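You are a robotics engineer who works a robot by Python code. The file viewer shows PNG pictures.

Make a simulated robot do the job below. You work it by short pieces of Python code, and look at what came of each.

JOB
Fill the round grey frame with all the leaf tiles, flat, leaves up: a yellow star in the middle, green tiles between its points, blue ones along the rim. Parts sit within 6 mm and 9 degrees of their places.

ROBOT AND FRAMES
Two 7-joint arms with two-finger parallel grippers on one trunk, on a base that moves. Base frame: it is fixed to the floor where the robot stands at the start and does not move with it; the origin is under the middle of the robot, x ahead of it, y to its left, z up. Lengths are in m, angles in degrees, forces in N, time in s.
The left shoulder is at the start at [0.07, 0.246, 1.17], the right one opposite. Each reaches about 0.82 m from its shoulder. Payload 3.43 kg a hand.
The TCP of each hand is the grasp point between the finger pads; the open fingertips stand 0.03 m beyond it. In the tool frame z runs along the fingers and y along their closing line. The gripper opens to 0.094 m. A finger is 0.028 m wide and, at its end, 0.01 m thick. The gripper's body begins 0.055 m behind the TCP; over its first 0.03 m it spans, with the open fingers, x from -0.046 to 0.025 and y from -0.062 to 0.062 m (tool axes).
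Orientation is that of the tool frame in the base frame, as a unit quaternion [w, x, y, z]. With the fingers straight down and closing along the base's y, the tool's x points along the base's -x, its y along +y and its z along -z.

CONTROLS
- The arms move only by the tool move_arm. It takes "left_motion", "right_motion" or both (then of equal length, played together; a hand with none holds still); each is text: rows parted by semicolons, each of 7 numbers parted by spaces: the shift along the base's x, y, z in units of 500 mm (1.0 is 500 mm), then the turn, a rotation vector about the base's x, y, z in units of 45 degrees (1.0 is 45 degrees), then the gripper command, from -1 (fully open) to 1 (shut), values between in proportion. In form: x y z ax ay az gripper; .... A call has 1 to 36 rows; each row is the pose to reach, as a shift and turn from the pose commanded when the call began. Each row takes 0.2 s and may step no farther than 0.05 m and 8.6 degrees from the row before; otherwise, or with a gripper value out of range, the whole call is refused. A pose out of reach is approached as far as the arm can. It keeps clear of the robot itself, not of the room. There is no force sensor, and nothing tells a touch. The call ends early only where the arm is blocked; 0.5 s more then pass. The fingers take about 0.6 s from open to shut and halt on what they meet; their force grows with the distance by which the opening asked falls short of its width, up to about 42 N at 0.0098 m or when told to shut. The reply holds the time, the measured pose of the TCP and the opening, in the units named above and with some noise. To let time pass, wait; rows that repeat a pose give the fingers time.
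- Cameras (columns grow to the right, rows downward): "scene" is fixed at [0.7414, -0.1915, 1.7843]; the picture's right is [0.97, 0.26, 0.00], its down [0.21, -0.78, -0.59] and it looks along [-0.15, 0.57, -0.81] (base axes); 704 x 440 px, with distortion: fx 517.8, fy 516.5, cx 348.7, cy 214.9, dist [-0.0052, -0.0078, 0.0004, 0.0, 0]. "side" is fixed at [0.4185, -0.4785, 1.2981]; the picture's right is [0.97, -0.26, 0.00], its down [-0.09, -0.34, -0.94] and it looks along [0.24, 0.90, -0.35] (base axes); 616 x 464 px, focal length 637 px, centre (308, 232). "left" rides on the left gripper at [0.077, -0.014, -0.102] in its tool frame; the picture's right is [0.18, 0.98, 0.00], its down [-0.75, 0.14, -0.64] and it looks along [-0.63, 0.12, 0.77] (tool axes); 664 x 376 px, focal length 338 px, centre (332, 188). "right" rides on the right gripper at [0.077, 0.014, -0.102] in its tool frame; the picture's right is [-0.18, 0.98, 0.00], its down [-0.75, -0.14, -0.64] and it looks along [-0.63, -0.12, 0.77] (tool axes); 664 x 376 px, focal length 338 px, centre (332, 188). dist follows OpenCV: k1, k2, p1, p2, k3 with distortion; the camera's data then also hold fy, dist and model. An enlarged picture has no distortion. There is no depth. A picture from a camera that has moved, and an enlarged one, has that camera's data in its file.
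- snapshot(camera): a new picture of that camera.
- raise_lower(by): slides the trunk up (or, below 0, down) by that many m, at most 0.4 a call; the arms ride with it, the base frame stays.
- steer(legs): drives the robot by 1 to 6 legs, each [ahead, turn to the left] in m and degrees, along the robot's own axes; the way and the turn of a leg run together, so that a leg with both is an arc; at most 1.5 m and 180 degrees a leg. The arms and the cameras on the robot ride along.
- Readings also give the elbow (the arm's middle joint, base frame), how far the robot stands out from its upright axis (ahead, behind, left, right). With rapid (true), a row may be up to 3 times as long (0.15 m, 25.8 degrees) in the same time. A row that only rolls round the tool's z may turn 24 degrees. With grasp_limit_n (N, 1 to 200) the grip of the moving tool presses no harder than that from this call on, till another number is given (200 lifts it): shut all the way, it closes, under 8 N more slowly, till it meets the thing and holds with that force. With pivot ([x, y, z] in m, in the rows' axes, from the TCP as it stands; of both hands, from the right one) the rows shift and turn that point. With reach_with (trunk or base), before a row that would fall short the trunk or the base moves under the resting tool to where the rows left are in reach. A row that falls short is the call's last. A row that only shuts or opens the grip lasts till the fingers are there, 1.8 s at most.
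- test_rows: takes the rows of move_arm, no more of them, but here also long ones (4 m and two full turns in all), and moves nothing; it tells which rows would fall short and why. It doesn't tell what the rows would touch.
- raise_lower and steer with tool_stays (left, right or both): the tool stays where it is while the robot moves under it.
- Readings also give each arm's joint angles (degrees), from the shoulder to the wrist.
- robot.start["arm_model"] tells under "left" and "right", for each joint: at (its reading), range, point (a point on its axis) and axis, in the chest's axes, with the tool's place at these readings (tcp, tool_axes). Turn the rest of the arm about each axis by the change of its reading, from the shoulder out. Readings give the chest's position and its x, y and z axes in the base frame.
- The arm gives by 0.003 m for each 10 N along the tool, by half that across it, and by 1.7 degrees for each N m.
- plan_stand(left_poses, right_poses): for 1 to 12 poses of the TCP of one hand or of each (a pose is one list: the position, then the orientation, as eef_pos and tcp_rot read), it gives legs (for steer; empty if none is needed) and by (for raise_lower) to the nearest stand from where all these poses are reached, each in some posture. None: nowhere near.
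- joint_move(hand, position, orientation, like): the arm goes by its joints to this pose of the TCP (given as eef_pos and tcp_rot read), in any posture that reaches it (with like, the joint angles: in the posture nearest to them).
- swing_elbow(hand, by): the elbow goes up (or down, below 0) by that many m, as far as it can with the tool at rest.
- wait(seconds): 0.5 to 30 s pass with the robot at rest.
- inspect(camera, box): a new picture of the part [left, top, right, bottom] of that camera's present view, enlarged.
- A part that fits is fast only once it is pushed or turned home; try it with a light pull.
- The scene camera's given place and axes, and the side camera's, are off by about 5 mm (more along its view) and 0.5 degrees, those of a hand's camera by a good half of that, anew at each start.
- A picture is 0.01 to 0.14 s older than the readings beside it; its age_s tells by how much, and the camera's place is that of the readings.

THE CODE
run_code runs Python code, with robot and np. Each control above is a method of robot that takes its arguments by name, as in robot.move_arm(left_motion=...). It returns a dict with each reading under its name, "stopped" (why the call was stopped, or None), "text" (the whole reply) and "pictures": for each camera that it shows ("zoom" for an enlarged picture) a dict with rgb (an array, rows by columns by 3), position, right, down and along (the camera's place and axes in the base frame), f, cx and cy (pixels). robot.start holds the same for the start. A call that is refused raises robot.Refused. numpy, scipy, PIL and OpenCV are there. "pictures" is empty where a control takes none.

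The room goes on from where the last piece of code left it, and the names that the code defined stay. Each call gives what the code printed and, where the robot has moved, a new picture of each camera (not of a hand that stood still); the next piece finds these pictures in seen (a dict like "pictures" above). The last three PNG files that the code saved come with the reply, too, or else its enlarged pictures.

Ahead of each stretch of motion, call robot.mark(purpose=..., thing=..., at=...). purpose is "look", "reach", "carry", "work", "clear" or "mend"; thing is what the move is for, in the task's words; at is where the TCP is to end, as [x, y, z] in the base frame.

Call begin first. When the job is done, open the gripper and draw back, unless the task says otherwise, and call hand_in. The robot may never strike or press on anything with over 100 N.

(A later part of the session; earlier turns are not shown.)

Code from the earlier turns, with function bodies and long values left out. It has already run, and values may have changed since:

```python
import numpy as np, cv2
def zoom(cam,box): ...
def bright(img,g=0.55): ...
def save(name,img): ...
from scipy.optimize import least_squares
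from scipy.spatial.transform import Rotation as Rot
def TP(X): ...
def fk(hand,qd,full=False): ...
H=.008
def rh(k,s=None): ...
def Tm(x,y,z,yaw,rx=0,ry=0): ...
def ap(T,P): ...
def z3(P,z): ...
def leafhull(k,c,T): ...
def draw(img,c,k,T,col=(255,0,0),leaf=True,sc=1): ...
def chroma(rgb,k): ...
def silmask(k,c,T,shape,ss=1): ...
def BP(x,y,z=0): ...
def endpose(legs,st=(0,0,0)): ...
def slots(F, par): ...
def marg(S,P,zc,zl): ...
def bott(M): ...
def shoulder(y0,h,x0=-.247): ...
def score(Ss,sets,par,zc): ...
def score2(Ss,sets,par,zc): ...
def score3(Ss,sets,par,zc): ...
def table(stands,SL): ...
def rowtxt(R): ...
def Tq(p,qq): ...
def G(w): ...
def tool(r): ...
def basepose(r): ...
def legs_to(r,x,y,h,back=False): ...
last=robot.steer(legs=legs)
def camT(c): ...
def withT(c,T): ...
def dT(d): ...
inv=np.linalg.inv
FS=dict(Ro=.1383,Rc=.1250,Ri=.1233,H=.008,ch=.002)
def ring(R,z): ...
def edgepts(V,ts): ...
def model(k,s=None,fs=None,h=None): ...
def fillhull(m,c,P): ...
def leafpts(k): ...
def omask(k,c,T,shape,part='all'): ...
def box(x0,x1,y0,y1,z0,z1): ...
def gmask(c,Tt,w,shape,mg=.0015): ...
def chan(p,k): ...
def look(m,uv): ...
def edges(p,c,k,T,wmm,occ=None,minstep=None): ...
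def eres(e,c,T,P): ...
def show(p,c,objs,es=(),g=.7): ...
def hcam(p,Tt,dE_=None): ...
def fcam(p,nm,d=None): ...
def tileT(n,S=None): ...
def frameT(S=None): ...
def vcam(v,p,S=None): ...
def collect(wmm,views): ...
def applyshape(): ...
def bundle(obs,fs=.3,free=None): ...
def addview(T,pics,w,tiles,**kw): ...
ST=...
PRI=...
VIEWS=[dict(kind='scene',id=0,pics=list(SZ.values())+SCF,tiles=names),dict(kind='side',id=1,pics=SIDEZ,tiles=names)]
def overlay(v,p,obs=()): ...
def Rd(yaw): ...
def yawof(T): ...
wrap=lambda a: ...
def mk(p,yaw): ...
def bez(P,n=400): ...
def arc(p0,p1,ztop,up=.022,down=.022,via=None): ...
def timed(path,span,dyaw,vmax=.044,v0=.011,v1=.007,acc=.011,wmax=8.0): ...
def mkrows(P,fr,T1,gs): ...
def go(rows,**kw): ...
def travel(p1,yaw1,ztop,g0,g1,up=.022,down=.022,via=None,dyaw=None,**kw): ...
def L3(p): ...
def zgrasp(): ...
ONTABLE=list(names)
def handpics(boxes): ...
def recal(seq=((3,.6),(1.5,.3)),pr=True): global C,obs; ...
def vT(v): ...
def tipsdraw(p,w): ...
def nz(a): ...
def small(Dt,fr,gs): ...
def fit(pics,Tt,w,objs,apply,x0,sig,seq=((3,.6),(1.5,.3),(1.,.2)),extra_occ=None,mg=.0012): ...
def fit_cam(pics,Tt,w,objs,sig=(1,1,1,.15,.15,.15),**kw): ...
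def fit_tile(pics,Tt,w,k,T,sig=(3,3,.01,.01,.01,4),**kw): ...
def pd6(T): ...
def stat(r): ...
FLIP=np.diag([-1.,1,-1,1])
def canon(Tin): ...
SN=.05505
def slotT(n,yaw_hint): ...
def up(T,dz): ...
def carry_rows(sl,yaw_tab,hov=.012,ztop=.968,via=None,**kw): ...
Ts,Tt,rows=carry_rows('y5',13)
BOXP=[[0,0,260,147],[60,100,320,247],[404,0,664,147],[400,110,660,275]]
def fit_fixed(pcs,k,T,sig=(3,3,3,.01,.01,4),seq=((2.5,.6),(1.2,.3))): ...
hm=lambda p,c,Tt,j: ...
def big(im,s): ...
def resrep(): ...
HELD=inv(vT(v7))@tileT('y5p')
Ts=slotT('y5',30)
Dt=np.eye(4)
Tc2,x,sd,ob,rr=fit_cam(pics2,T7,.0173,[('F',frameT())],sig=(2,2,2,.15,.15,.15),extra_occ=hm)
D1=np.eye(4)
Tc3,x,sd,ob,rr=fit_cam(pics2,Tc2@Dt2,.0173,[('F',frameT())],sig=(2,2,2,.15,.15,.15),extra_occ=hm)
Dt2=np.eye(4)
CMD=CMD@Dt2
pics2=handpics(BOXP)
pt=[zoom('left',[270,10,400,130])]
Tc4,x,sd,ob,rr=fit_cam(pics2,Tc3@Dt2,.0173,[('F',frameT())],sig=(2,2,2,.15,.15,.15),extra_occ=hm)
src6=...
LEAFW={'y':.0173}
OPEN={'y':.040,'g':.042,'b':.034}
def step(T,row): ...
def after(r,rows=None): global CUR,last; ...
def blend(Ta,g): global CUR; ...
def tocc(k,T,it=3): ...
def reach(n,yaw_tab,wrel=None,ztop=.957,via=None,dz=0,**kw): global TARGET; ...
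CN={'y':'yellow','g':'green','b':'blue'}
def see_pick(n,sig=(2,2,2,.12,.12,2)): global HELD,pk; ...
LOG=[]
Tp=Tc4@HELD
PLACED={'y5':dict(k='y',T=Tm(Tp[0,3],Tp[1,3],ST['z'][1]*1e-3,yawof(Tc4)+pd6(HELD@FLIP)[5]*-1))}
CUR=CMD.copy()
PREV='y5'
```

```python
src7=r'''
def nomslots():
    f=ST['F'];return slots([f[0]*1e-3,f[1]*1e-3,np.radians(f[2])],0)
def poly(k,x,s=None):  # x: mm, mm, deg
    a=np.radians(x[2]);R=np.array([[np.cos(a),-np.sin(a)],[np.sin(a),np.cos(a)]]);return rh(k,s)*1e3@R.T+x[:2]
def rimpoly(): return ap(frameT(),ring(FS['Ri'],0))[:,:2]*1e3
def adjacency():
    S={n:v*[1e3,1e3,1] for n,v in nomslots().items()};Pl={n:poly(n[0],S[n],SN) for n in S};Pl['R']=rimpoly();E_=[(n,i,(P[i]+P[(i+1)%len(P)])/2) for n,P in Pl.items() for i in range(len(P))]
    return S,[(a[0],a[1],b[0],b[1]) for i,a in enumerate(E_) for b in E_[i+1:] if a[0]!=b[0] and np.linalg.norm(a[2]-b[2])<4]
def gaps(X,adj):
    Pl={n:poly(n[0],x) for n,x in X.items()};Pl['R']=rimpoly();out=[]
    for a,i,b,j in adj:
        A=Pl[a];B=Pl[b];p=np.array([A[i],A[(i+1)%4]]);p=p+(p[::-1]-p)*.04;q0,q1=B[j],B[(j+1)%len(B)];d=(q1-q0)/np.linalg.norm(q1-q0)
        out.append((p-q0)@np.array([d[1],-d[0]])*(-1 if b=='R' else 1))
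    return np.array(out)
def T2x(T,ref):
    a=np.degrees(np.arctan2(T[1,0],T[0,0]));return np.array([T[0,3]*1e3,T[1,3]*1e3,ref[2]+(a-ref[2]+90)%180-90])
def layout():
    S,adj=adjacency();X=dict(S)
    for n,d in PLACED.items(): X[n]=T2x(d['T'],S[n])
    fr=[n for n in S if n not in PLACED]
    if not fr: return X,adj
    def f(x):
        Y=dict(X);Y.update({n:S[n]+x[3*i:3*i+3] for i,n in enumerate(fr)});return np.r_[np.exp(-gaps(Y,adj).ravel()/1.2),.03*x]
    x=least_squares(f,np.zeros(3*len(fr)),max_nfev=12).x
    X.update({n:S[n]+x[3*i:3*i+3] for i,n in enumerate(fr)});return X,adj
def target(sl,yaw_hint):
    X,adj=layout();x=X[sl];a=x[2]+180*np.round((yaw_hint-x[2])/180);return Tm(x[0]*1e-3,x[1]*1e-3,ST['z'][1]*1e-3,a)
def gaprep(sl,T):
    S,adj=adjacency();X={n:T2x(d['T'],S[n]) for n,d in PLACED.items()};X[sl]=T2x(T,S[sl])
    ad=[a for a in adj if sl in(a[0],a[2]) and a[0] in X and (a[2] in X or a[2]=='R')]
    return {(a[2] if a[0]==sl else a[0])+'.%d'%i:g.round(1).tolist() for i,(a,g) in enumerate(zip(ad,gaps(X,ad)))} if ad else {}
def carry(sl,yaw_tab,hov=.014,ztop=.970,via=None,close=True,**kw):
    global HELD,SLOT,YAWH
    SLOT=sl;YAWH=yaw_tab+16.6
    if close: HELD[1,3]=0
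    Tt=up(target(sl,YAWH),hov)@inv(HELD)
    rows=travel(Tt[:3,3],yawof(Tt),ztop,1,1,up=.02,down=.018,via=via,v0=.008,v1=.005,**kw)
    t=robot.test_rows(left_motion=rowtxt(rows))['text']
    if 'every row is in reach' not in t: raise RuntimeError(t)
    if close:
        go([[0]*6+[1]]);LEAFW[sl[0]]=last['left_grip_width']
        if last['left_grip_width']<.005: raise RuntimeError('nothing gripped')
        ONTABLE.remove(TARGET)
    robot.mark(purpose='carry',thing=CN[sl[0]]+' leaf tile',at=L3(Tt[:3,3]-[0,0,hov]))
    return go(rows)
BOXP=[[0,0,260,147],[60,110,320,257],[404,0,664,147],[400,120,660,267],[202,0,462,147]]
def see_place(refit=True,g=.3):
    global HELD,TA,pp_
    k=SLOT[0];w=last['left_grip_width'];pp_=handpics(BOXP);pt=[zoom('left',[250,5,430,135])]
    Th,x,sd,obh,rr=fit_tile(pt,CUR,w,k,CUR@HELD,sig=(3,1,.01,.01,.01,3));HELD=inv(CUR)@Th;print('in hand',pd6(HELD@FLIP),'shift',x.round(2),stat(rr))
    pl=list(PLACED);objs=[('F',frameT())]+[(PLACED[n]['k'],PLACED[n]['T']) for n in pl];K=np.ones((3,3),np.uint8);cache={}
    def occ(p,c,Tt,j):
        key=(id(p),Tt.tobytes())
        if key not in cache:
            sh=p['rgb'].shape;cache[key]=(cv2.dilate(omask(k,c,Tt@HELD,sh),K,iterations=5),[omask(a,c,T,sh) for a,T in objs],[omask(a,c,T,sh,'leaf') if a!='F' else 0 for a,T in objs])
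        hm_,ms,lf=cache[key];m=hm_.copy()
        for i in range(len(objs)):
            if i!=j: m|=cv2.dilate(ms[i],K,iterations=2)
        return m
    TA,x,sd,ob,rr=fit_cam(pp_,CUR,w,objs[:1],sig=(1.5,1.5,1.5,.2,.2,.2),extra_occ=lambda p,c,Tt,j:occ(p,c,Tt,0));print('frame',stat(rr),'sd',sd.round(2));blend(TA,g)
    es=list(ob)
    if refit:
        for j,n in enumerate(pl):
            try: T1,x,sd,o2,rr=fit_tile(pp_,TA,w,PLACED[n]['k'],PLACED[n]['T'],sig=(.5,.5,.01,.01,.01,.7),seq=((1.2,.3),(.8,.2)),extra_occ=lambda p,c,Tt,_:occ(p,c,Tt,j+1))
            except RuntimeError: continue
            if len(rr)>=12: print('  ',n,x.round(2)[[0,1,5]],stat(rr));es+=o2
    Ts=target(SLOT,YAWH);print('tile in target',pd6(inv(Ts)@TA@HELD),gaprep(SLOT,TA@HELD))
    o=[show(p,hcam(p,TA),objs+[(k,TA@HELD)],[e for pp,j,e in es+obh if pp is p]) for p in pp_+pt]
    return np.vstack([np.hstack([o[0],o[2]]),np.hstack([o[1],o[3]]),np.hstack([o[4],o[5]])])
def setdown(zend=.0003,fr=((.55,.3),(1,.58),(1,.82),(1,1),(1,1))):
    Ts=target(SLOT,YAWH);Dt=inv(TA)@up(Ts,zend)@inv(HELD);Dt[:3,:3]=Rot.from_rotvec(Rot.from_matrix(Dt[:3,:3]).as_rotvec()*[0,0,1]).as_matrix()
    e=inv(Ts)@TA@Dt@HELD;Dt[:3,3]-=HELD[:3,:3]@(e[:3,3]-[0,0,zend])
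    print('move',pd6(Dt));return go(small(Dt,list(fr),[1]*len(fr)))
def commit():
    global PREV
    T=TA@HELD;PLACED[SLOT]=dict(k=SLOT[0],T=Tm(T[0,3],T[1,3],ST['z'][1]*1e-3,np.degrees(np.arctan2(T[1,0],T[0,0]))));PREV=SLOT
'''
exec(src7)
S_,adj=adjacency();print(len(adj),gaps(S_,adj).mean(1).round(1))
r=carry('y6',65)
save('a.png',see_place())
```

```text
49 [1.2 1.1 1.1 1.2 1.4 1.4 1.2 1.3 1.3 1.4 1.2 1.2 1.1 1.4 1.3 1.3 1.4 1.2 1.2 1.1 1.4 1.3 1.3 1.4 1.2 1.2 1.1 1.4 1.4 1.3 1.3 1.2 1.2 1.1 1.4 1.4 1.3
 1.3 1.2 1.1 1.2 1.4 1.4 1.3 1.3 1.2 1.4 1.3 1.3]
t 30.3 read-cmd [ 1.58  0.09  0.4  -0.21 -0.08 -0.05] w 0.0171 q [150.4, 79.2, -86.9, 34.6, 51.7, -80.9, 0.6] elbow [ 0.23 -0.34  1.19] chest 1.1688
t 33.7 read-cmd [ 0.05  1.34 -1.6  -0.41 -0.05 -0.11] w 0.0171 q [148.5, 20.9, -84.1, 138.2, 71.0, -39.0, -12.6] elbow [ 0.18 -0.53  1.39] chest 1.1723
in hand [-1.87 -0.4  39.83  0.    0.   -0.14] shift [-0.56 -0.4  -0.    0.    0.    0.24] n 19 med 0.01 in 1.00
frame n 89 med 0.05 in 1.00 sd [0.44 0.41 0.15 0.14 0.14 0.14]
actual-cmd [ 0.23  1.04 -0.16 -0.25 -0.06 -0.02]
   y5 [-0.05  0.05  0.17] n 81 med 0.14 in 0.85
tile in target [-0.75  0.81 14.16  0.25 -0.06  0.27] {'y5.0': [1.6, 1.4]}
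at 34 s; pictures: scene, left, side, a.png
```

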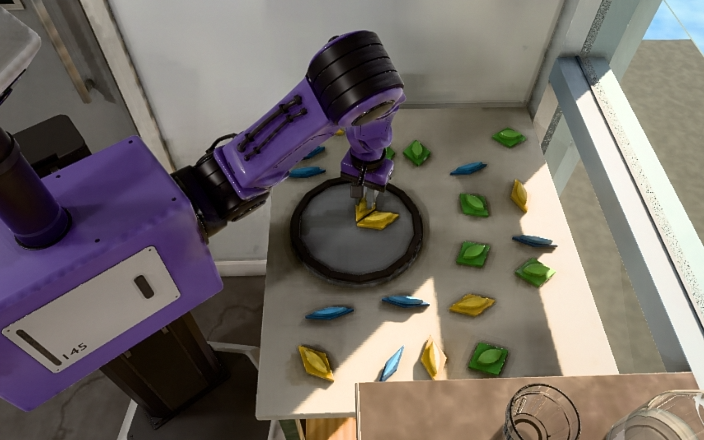

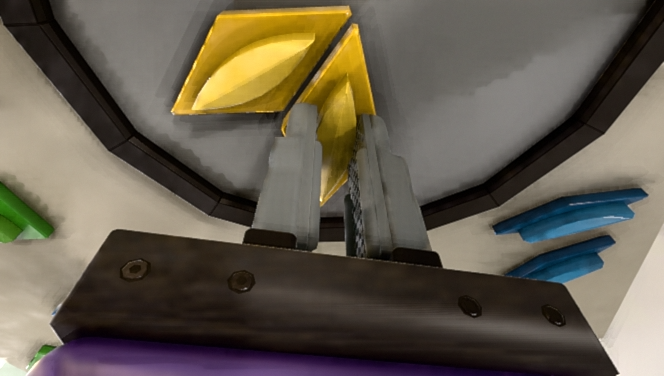

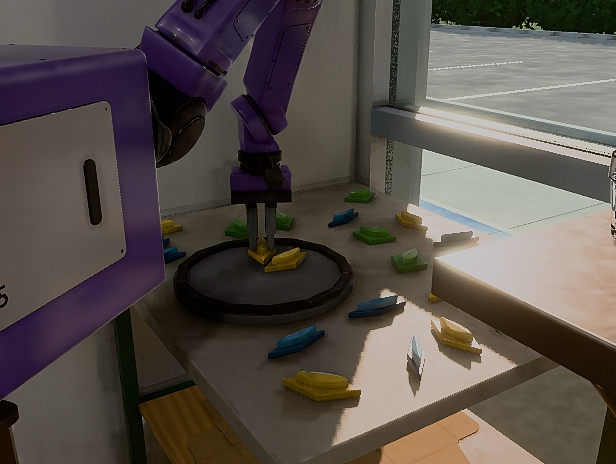

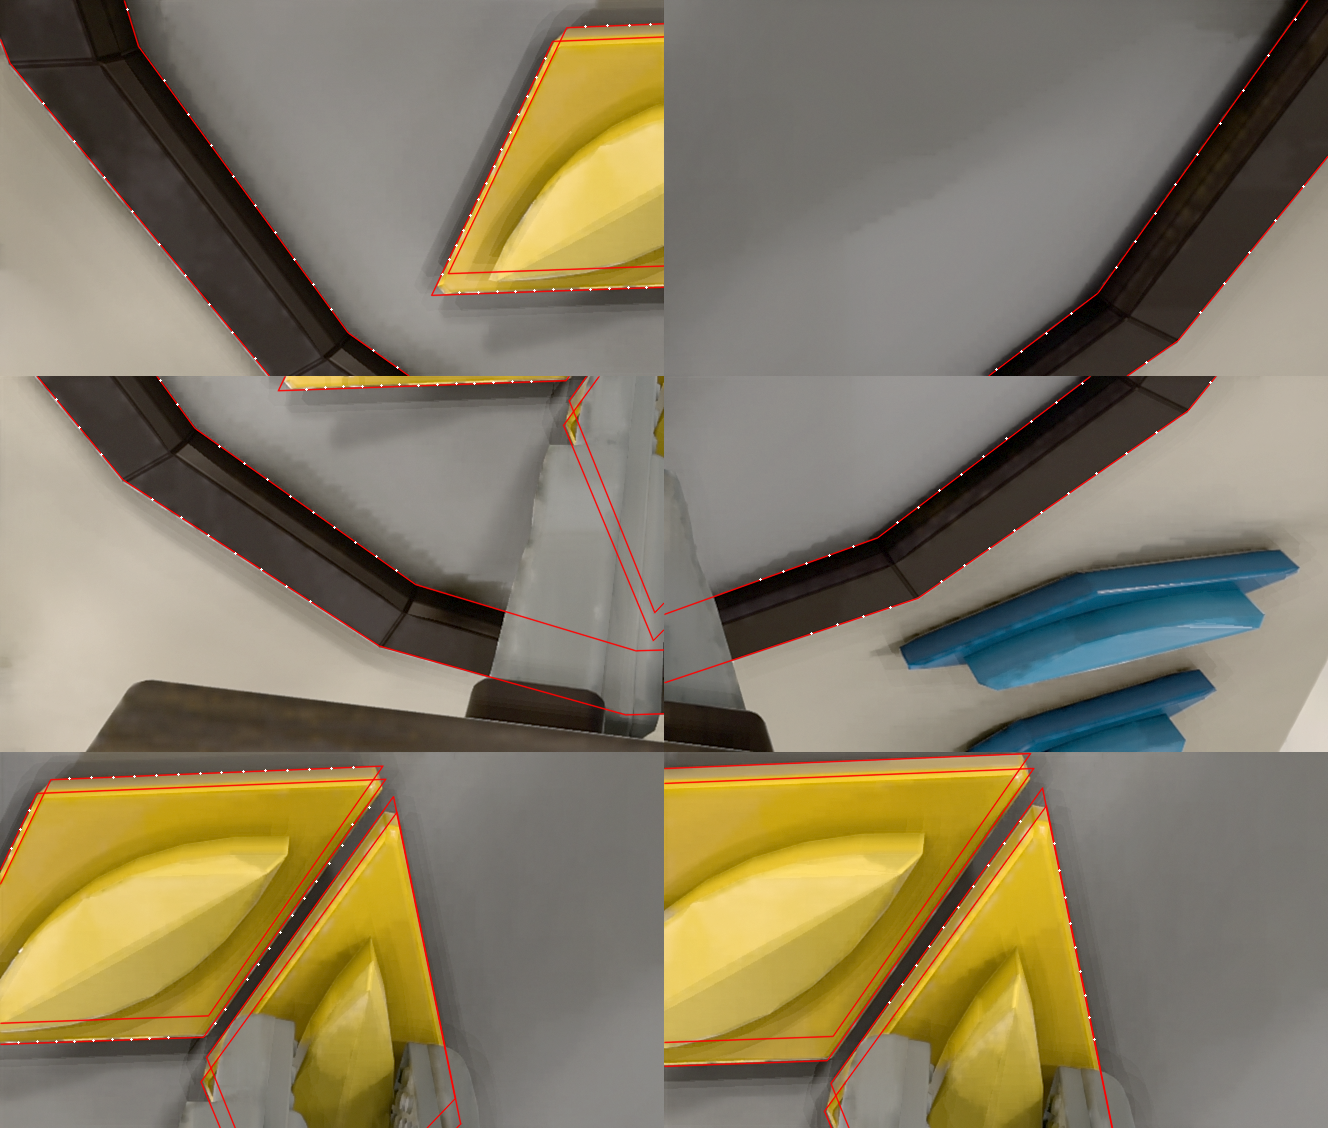

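```python
r=setdown()
im=see_place();save('a.png',im[752:])
```

```text
move [-0.74 -0.87 13.86  0.    0.    0.27]
t 34.7 read-cmd [ 1.22 -0.74 -1.21 -0.01 -0.06  0.12] w 0.0171 q [149.2, 23.3, -82.8, 137.8, 72.6, -36.2, -15.9] elbow [ 0.19 -0.52  1.39] chest 1.1706
in hand [-4.16  0.69 39.83  0.    0.   -0.13] shift [ 2.29  1.08  0.   -0.    0.   -0.01] n 17 med 0.03 in 1.00
frame n 78 med 0.03 in 1.00 sd [0.44 0.39 0.15 0.14 0.15 0.15]
actual-cmd [ 1.12 -0.18 -1.51 -0.03 -0.01  0.  ]
   y5 [ 0.43 -0.1   0.13] n 69 med 0.09 in 1.00
tile in target [ 1.29  0.03  1.7   0.1  -0.02 -0.03] {'y5.0': [1.7, 1.8]}
at 35 s; pictures: scene, left, side, a.png
```

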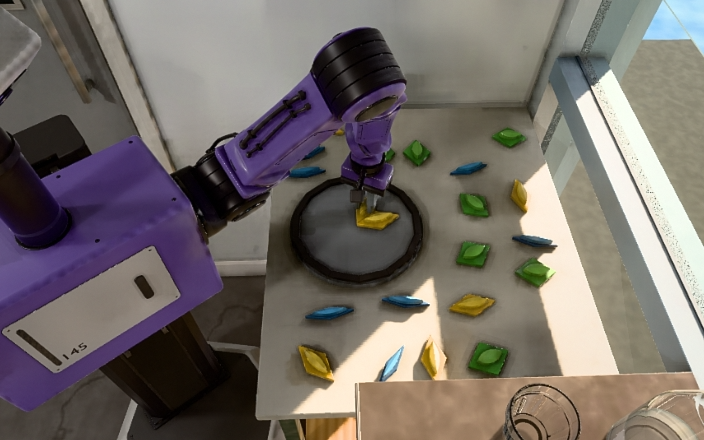

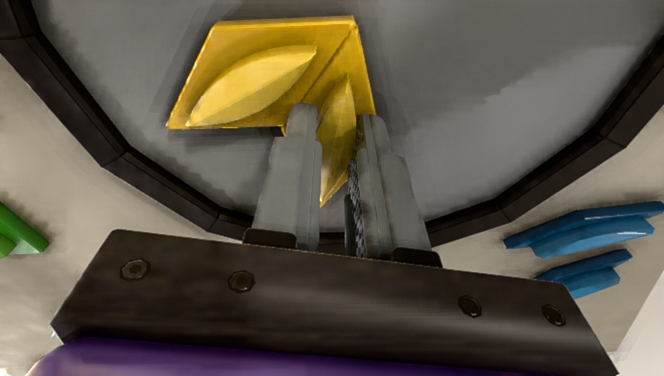

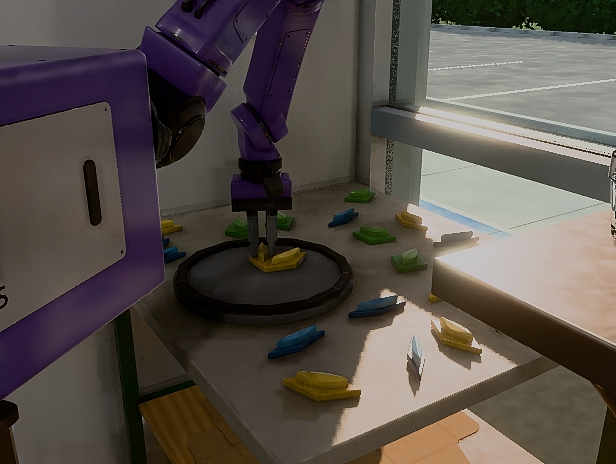

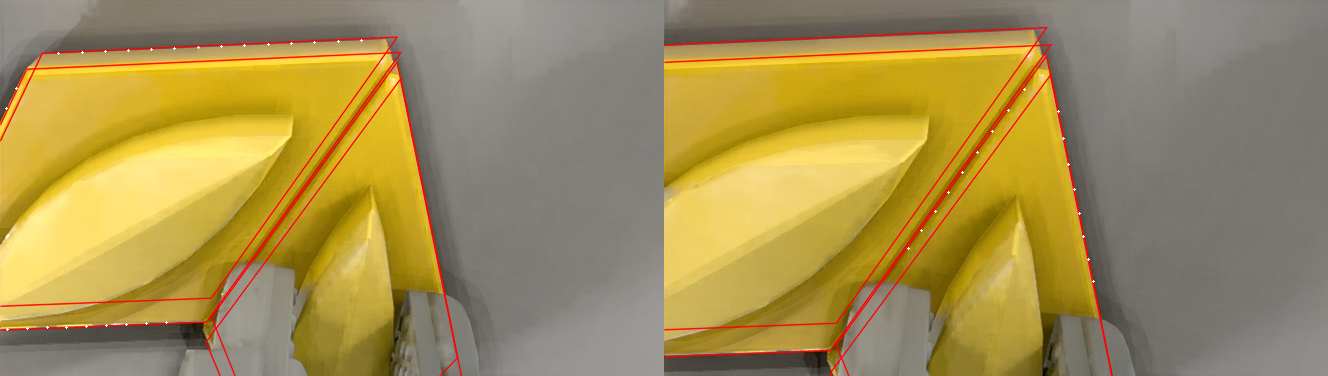

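```python
HELD=HELD@inv(dT([2.29,1.08,0,0,0,-.01]));CUR=CUR@inv(dT(np.array(LOG[-1])*.3))
src7=src7.replace("def see_place(refit=True,g=.3):","def see_place(refit=True,g=.0,inhand=True):").replace("HELD=inv(CUR)@Th;print('in hand'","HELD=inv(CUR)@Th if inhand else HELD;print('in hand'")
exec(src7)
im=see_place(inhand=False)
r=robot.wait(seconds=.5);print(r['time_s'],r['left_joint angles'],r['chest position'])
im=see_place(inhand=False);save('a.png',im[752:])
```

```text
in hand [-1.87 -0.39 39.83  0.    0.   -0.14] shift [ 2.29  1.09  0.   -0.    0.    0.01] n 17 med 0.03 in 1.00
frame n 78 med 0.03 in 1.00 sd [0.44 0.39 0.15 0.14 0.15 0.15]
actual-cmd [ 1.12 -0.18 -1.51 -0.03 -0.01  0.  ]
   y5 [ 0.43 -0.1   0.13] n 69 med 0.10 in 1.00
tile in target [-1.   -1.05  1.7   0.1  -0.02 -0.02] {'y5.0': [-0.3, -0.1]}
35.2 [149.2, 23.3, -82.9, 137.8, 72.6, -36.2, -15.8] [0.237, 0.0994, 1.1706]
in hand [-1.87 -0.39 39.83  0.    0.   -0.14] shift [ 2.3   1.08  0.   -0.    0.   -0.02] n 17 med 0.03 in 1.00
frame n 78 med 0.03 in 1.00 sd [0.44 0.39 0.15 0.14 0.15 0.15]
actual-cmd [ 1.09 -0.13 -1.45 -0.07 -0.04  0.01]
   y5 [ 0.4  -0.04  0.1 ] n 68 med 0.09 in 1.00
tile in target [-0.94 -0.97  1.64  0.14 -0.05 -0.03] {'y5.0': [-0.2, -0.0]}
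at 35 s; pictures: scene, side, a.png
```

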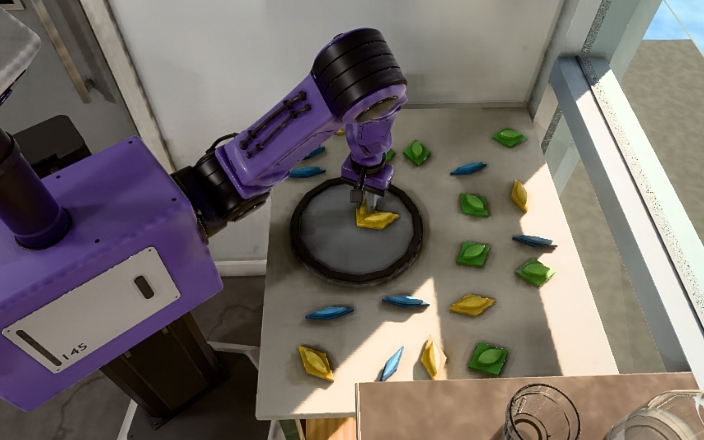

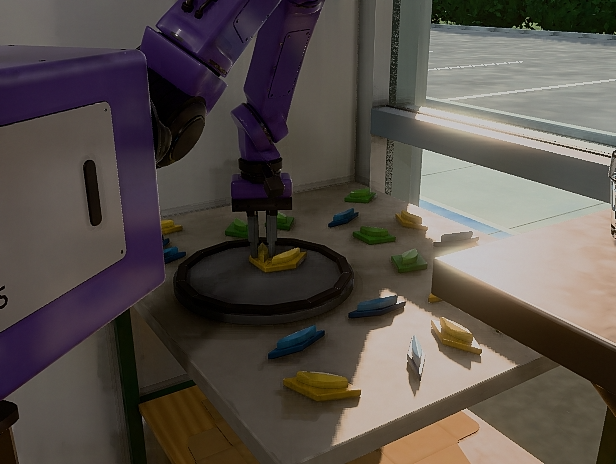

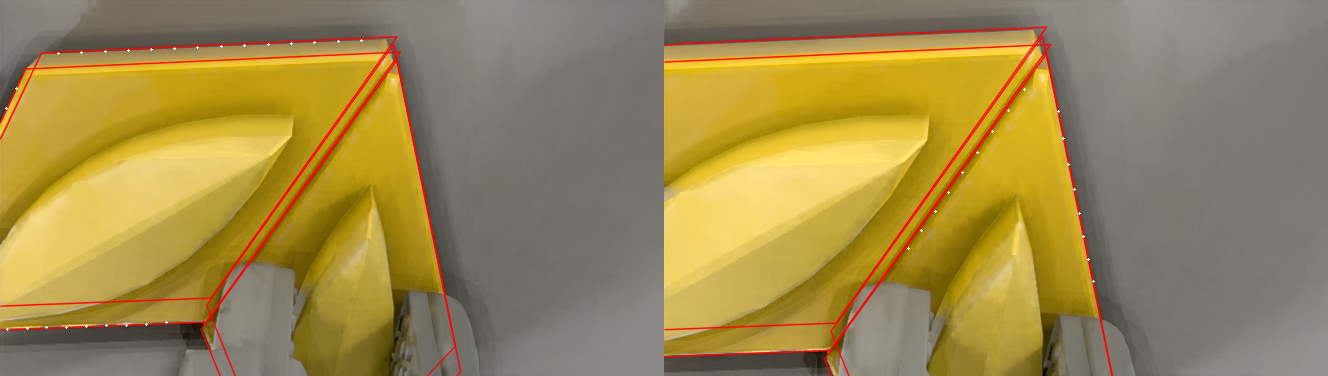

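```python
ps=zoom('side',[225,210,328,288]);psc=zoom('scene',[315,175,432,248])
o=[show(p,fcam(p,nm),[('y',TA@HELD),('y',PLACED['y5']['T'])],g=gm) for p,nm,gm in((ps,'side',.55),(psc,'scene',.8))]
save('a.png',np.vstack([np.hstack([big(o[0][130:400,100:500],1.7),big(bright(ps['rgb'],.55)[130:400,100:500],1.7)]),np.hstack([big(o[1][100:370,170:570],1.7),big(bright(psc['rgb'],.8)[100:370,170:570],1.7)])]))
```

```text
at 35 s; pictures: a.png
```

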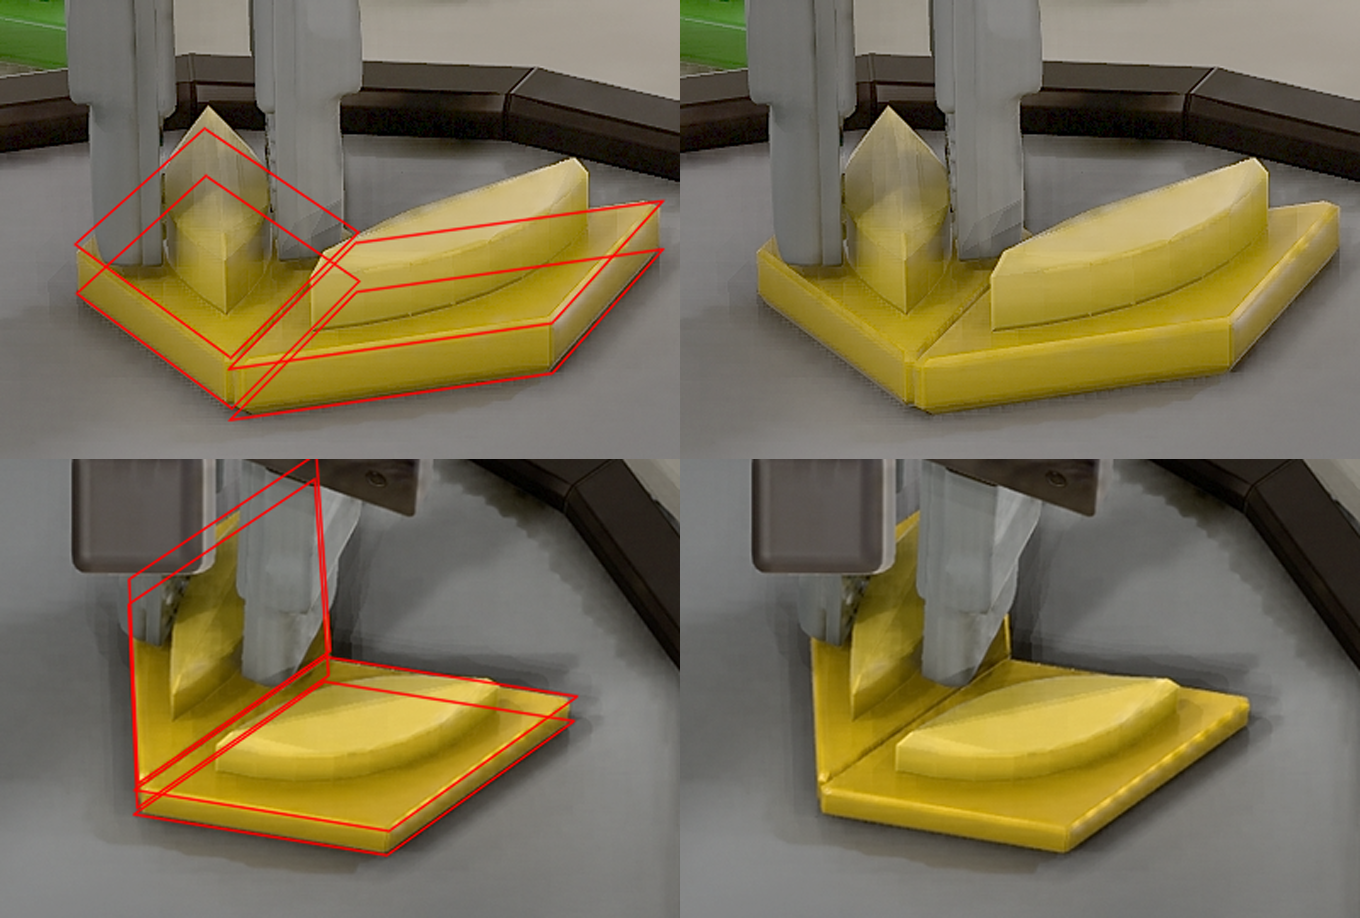

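```python
PLACED['y5']['T']=PLACED['y5']['T']@dT([.35,-.1,0,0,0,.1])
r=setdown(zend=.0002,fr=((1,.6),(1,1)))
im=see_place(inhand=False);save('a.png',im[752:])
```

```text
move [-0.7   0.86  1.44  0.    0.   -0.11]
t 35.7 read-cmd [ 1.94 -1.5  -2.55  0.14 -0.23  0.23] w 0.0171 q [149.3, 23.5, -82.9, 137.7, 72.6, -36.2, -16.0] elbow [ 0.19 -0.52  1.39] chest 1.1694
in hand [-1.87 -0.39 39.83  0.    0.   -0.14] shift [ 2.29  1.07  0.   -0.    0.   -0.02] n 17 med 0.03 in 1.00
frame n 77 med 0.04 in 1.00 sd [0.45 0.4  0.16 0.14 0.15 0.15]
actual-cmd [ 1.62 -0.91 -2.82 -0.04 -0.    0.04]
   y5 [0.13 0.2  0.08] n 69 med 0.09 in 1.00
tile in target [-0.57 -0.81  1.56  0.11 -0.01 -0.03] {'y5.0': [0.2, 0.3]}
at 36 s; pictures: scene, side, a.png
```

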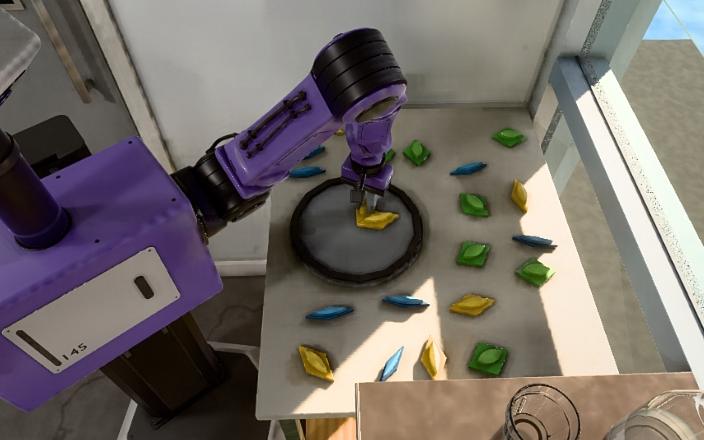

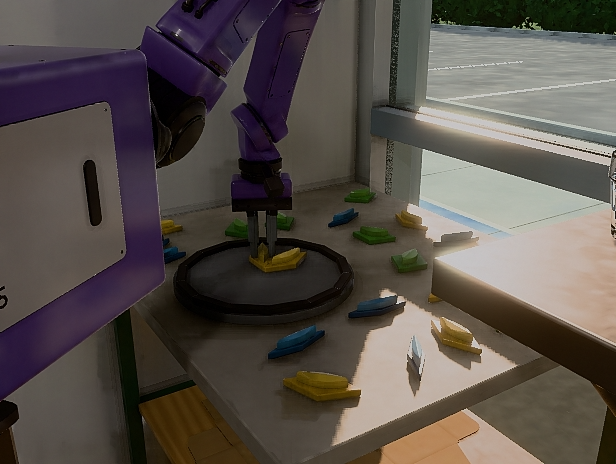

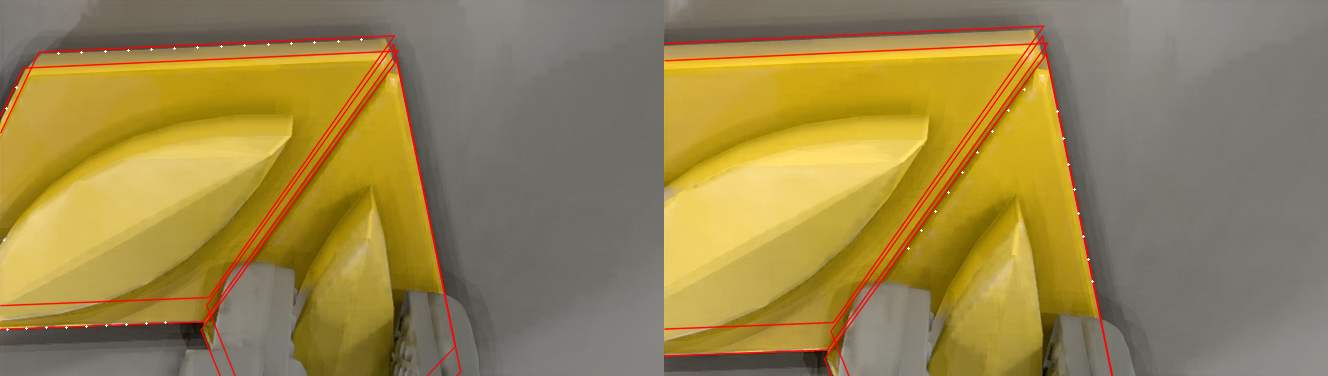

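```python
def fit_multi(pcs,k,T,sig,seq=((2.,.5),(1.2,.25),(.8,.2))):
    x=np.zeros(6);sig=np.array(sig,float);P=model(k)[0]
    for wmm,fs in seq:
        ob=[(p,c,edges(p,c,k,T@dT(x),wmm,occ)) for p,c,occ in pcs];ob=[o for o in ob if o[2] is not None]
        o=least_squares(lambda x:np.r_[np.concatenate([eres(e,c,T@dT(x),P) for p,c,e in ob]),x/sig*.3],x,loss='cauchy',f_scale=fs);x=o.x
    return T@dT(x),x,ob,o.fun
ps=zoom('side',[225,210,328,288]);psc=zoom('scene',[315,175,432,248]);pt=[zoom('left',[250,5,430,135]),zoom('left',[270,120,400,225])]
pcs=[]
for p,c in [(ps,fcam(ps,'side')),(psc,fcam(psc,'scene'))]+[(p,hcam(p,TA)) for p in pt]:
    sh=p['rgb'].shape;pcs.append((p,c,gmask(c,TA,.0171,sh,.0008)|cv2.dilate(omask('y',c,PLACED['y5']['T'],sh),np.ones((7,7),np.uint8))))
for sg in [(3,3,3,.01,.01,3),(3,3,3,2,3,3)]:
    T3,x,ob3,rr=fit_multi(pcs,'y',TA@HELD,sg);print(x.round(2),stat(rr),'in hand',pd6(inv(TA)@T3@FLIP),'in slot',pd6(inv(slotT('y6',80))@T3))
print('y5 at the grasp',pd6(inv(vT(VIEWS[5]))@tileT('y5')@FLIP))
save('a.png',np.vstack([np.hstack([show(p,c,[('y',T3)],[e])[:376,:616] for p,c,e in ob3[i:i+2]]) for i in range(0,len(ob3)-1,2)]))
```

```text
[ 0.43  0.16 -1.01 -0.    0.    0.06] n 50 med 0.05 in 0.98 in hand [-2.3  -0.24 40.84  0.    0.   -0.2 ] in slot [ 0.15 -0.58  0.55  0.11 -0.01 -0.08]
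[ 0.4   0.05 -0.87 -0.95 -0.09  0.  ] n 47 med 0.02 in 1.00 in hand [-2.27 -0.35 40.69  0.95 -0.08 -0.14] in slot [ 0.12 -0.7   0.7  -0.84 -0.1  -0.14]
y5 at the grasp [  -0.8     1.84   58.81    0.05   -0.22 -179.99]
at 36 s; pictures: a.png
```

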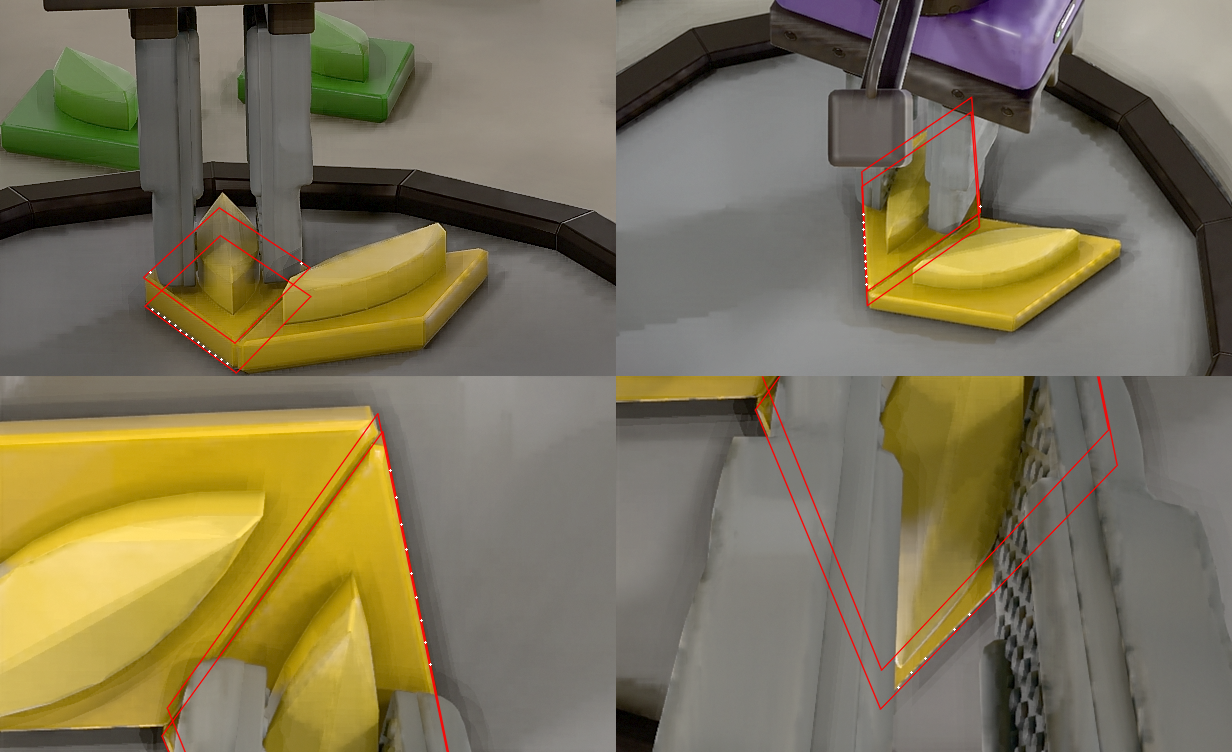

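```python
pcs=[]
for p in pp_+[zoom('left',[150,0,380,135])]:
    c=hcam(p,TA);sh=p['rgb'].shape;pcs.append((p,c,gmask(c,TA,.0171,sh)|cv2.dilate(omask('y',c,T3,sh),np.ones((7,7),np.uint8))))
T4,x,ob4,rr=fit_multi(pcs,'y',PLACED['y5']['T'],(3,3,3,.01,.01,3));print('y5 z free (hand)',x.round(2),stat(rr))
pcs2=[]
for p,c in [(ps,fcam(ps,'side')),(psc,fcam(psc,'scene'))]:
    sh=p['rgb'].shape;pcs2.append((p,c,gmask(c,TA,.0171,sh)|cv2.dilate(omask('y',c,T3,sh),np.ones((7,7),np.uint8))))
T4,x,ob4,rr=fit_multi(pcs+pcs2,'y',PLACED['y5']['T'],(3,3,3,.01,.01,3));print('y5 z free (all)',x.round(2),stat(rr))
for p,c,e in ob4: print(eres(e,c,T4,model('y')[0]).round(1))
```

```text
y5 z free (hand) [-0.47  0.1   0.95  0.    0.   -0.14] n 113 med 0.02 in 1.00
y5 z free (all) [-0.1   0.15  0.27  0.   -0.    0.01] n 179 med 0.06 in 0.99
[-0.1 -0.1 -0.1 -0.1  0.1  0.1  0.1  0.  -0.1 -0.2 -0.1 -0.2 -0.2 -0.1 -0.2 -0.  -0.  -0.1 -0.1 -0.  -0.  -0.  -0.  -0.   0.   0.   0.   0.   0. ]
[ 0.1  0.2  0.  -0.1 -0.1 -0.1 -0.2 -0.2 -0.1 -0.2 -0.1 -0.1 -0.  -0. ]
[ 0.   0.   0.   0.   0.  -0.  -0.  -0.  -0.  -0.  -0.1 -0.1 -0.1 -0.1 -0.1 -0.2 -0.1 -0.2 -0.3 -0.1 -0.2 -0.2 -0.1  0.   0. ]
[ 0.1  0.1  0.   0.   0.  -0.  -0.  -0.  -0.  -0.  -0.  -0.1 -0.1 -0.1  0.1 -0.1 -0.1 -0.1 -0.2 -0.1 -0.2 -0.1 -0.1 -0.1 -0.2 -0.2 -0.  -0.1 -0.1
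 -0.1 -0.  -0.  -0.  -0.  -0.  -0.   0.   0.   0.   0.1]
[ 0.   0.   0.   0.  -0.  -0.   0.   0.  -0.1 -0.  -0.1 -0.1 -0.2 -0.3  0.  -0.1 -0.1 -0.1 -0.  -0.  -0.  -0.  -0.   0.  -0.   0.   0.   0.  -0.4
 -0.4]
[-0.1 -0.1 -0.1 -0.2 -0.2 -0.2 -0.2 -0.2 -0.2 -0.3 -0.3 -0.3 -0.3 -0.3 -0.   0.   0.   0.   0.   0.   0.   0.   0.1  0.1  0.1  0.1  0.1  0.1  0.4
  0.3  0.3  0.1  0.2  0.1  0.1]
at 36 s; pictures: 271_zoom.png
```

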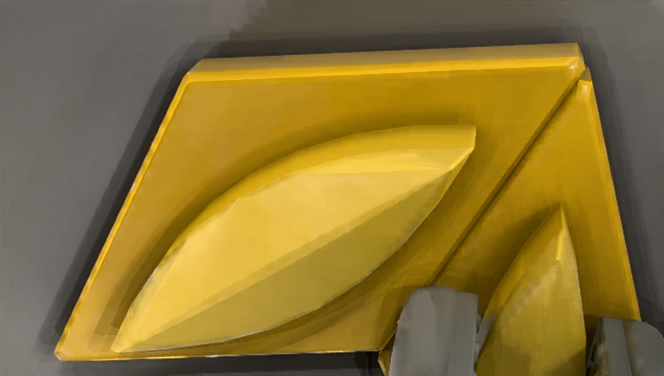

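```python
ST['s']=np.array([54.05,54.2,52.4]);applyshape()
T4,x,ob4,rr=fit_multi(pcs+pcs2,'y',PLACED['y5']['T'],(3,3,.01,.01,.01,3));print('y5',x.round(2),stat(rr));PLACED['y5']['T']=T4
T1,x,sd,ob,rr=fit_tile(pk,np.eye(4),.04,'y',dT([-2.4,.6,40,0,0,0])@FLIP,sig=(2,2,2,.12,.12,2));print('y2 pre-grasp again',pd6(T1@FLIP))
HELD=dT([-2.45,-.2,41.3,0,0,-.18])@FLIP
commit();print(pd6(inv(slotT('y6',80))@PLACED['y6']['T']),gaprep('y6',PLACED['y6']['T']))
src6=src6.replace("if wrel: rows=[[0]*6+[g0]]+rows","if wrel: rows=[[0]*6+[g0]]+rows")
robot.mark(purpose='clear',thing='yellow leaf tile',at=L3(CUR[:3,3]+[0,0,.003]))
r=reach('y3',92,wrel=.026)
save('a.png',see_pick('y3'))
```

```text
y5 [-0.19  0.37  0.   -0.   -0.   -0.17] n 178 med 0.08 in 0.99
y2 pre-grasp again [-3.03  0.75 40.83  0.    0.    0.1 ]
[ 0.29 -0.55  0.    0.    0.   -0.1 ] {'y5.0': [-0.1, -0.1]}
t 36.3 read-cmd [ 0.79 -1.72 -1.85  0.15 -0.07  0.23] w 0.0259 q [149.5, 24.0, -82.9, 137.6, 72.9, -35.8, -16.6] elbow [ 0.19 -0.52  1.39] chest 1.1693
t 40.3 read-cmd [ 0.9  -0.35 -0.4   0.09 -0.07  0.13] w 0.04 q [103.9, 61.7, -47.6, 31.4, 61.7, -84.0, 88.1] elbow [ 0.28 -0.43  1.18] chest 1.1692
y3 in tool [-2.93 -0.09 41.03 -0.    0.01 -0.07] sd [0.32 0.11 0.45] n 35 med 0.04 in 1.00
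at 40 s; pictures: scene, left, side, a.png
```

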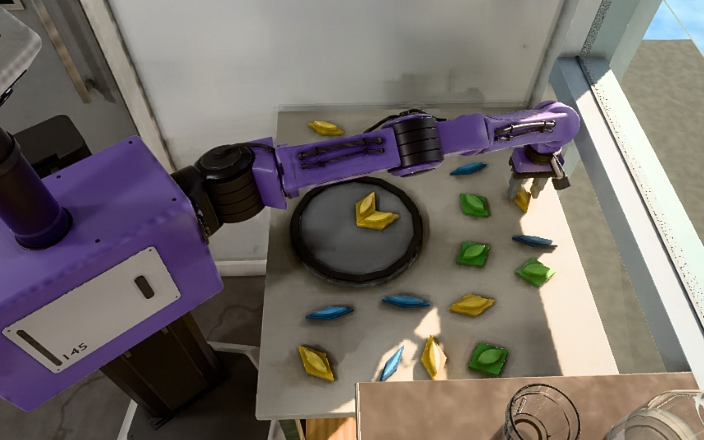

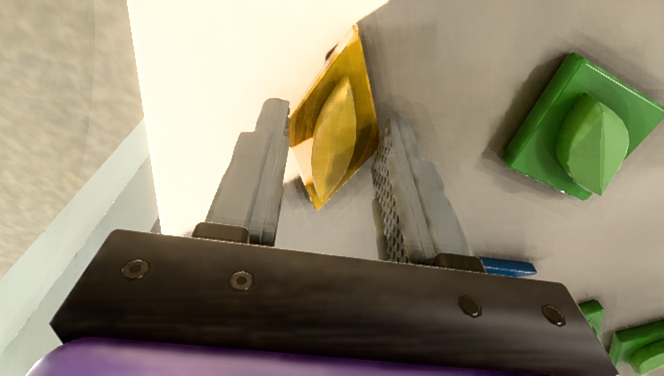

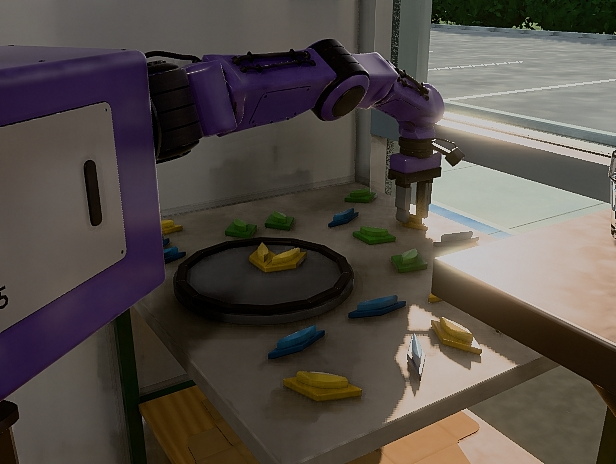

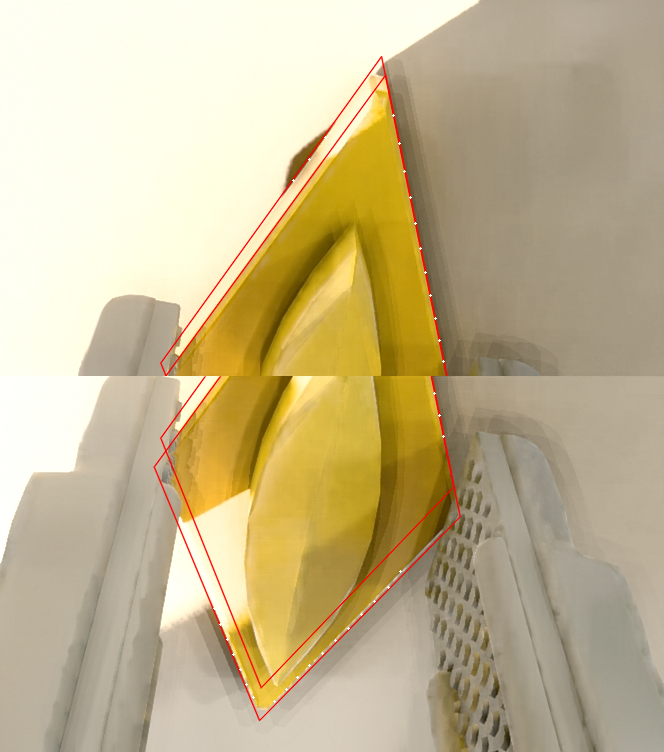

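```python
PRI['s']=(ST['s'].copy(),np.array([.03,.1,.3]));PRI['h']=(ST['h'].copy(),np.array([.1,.05]))
def addcal(pics,tiles,sd=.9,T=None,**kw):
    v=addview((CUR if T is None else T).copy(),pics,last['left_grip_width'],tiles,**kw);PRI['v%d'%v['id']]=(np.zeros(6),np.array([sd,sd,sd,.13,.13,.13]));return v
addcal(pk+[zoom('left',[470,35,664,215])],['y3','g4'],noframe=True)
Fold=frameT()
recal(((3.,.6),(1.2,.25)));resrep()
def reframe(Fold):
    D=frameT()@inv(Fold)
    for d in PLACED.values(): d['T']=D@d['T']
reframe(Fold)
im=see_pick('y3')
def see_fixed(cams=('scene','side'),upd=True,sig=(.7,.7,.01,.01,.01,1.),seq=((1.5,.3),(.8,.2))):
    ps_={'scene':[zoom('scene',[283,170,400,243]),zoom('scene',[283,218,400,291]),zoom('scene',[320,170,437,243]),zoom('scene',[320,218,437,291])],'side':[zoom('side',[168,228,271,306]),zoom('side',[258,228,361,306])]}
    pc=[(p,fcam(p,nm)) for nm in cams for p in ps_[nm]];K=np.ones((3,3),np.uint8);ms={n:[cv2.dilate(omask(d['k'],c,d['T'],p['rgb'].shape),K,iterations=2) for p,c in pc] for n,d in PLACED.items()}
    rim=[omask('F',c,frameT(),p['rgb'].shape) for p,c in pc];es=[]
    for n,d in PLACED.items():
        pcs=[(p,c,np.max([rim[i]]+[ms[m][i] for m in PLACED if m!=n],0)) for i,(p,c) in enumerate(pc)]
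        try: T,x,ob,rr=fit_multi(pcs,d['k'],d['T'],sig,seq)
        except Exception as e: print(n,'-');continue
        print(n,x.round(2)[[0,1,5]],stat(rr),'in slot',pd6(inv(slotT(n,np.degrees(np.arctan2(T[1,0],T[0,0]))))@T)[[0,1,5]]);es+=ob
        if upd: d['T']=T
    o=[show(p,c,[(d['k'],d['T']) for d in PLACED.values()],[e for pp,cc,e in es if pp is p]) for p,c in pc]
    return o
o=see_fixed(upd=False);save('a.png',np.hstack([o[2],o[5][:442]]))
go([[0]*6+[1]]);ONTABLE.remove('y3')
pv=BP(.275,-.40,.985);path=bez([CUR[:3,3],CUR[:3,3]+[0,0,.07],CUR[:3,3]*.7+pv*.3+[0,0,.06],pv]);P,fr=timed(path,(60,399),0,v0=.008,v1=.012)
rows=mkrows(P,fr,dict(dyaw=0,R=Rd(yawof(CUR))),[1]*len(P))
robot.mark(purpose='carry',thing='yellow leaf tile',at=L3(pv))
r=go(rows)
```

```text
med 0.121
dE [-1.24 -1.3   0.58  0.13  0.13 -0.1 ] [0.27 0.52 0.77 0.09 0.08 0.08]
scene [ 5.21  1.71 -2.6   0.11 -0.   -0.13] [1.68 1.62 1.26 0.07 0.09 0.07]
side [ 1.28 -1.52 -6.16 -0.18  0.21  0.18] [1.47 1.03 1.26 0.03 0.08 0.04]
z [861.4  876.41] [0.9 0.9]
F [596.93 430.48 106.82] [0.46 0.42 0.17]
s [54.04 54.13 52.25] [0.03 0.07 0.21]
h [8.71 0.81] [0.08 0.04]
fs [140.02 126.   124.52   7.87] [0.18 0.21 0.16 0.17]
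pad [1.2] [0.24]
v6 [ 0.47  0.49  0.1  -0.01  0.06 -0.01] [0.51 0.48 0.42 0.11 0.11 0.12]
v7 [ 0.27  0.89  0.13  0.19 -0.08 -0.04] [0.49 0.44 0.41 0.1  0.12 0.13]
v8 [ 0.56 -0.37  0.31  0.04 -0.01  0.04] [0.71 0.61 0.5  0.12 0.13 0.11]
scene F 664 0.04 0.2 | scene y 309 0.06 0.08 | scene g 377 0.05 0.09 | scene b 249 -0.02 0.07 | side F 419 0.04 0.09 | side y 205 -0.02 0.12 | side g 210 0.08 0.12 | side b 135 0.08 0.13 | hand F 698 0.0 0.13 | hand y 424 0.03 0.05 | hand g 339 0.04 0.13 | hand b 518 0.23 0.29 | 
y3 in tool [-4.38  0.67 42.63  0.01  0.01  0.75] sd [0.27 0.1  0.44] n 46 med 0.14 in 0.89
y5 [-0.24  0.14 -0.13] n 163 med 0.08 in 0.99 in slot [-1.17  0.28 -0.28]
y6 [ 0.28 -0.1   0.06] n 127 med 0.08 in 0.85 in slot [ 0.57 -0.65 -0.04]
t 42.5 read-cmd [ 1.91  0.1  -0.    0.   -0.    0.13] w 0.0172 q [103.8, 61.7, -47.5, 31.4, 61.5, -84.1, 88.3] elbow [ 0.28 -0.43  1.18] chest 1.1692
t 45.5 read-cmd [ 2.73 -2.02 -0.3   0.19 -0.13  0.13] w 0.0172 q [141.0, 2.4, -75.5, 134.6, 69.6, -54.8, 43.5] elbow [ 0.14 -0.62  1.39] chest 1.17
at 45 s; pictures: scene, left, side, a.png
```

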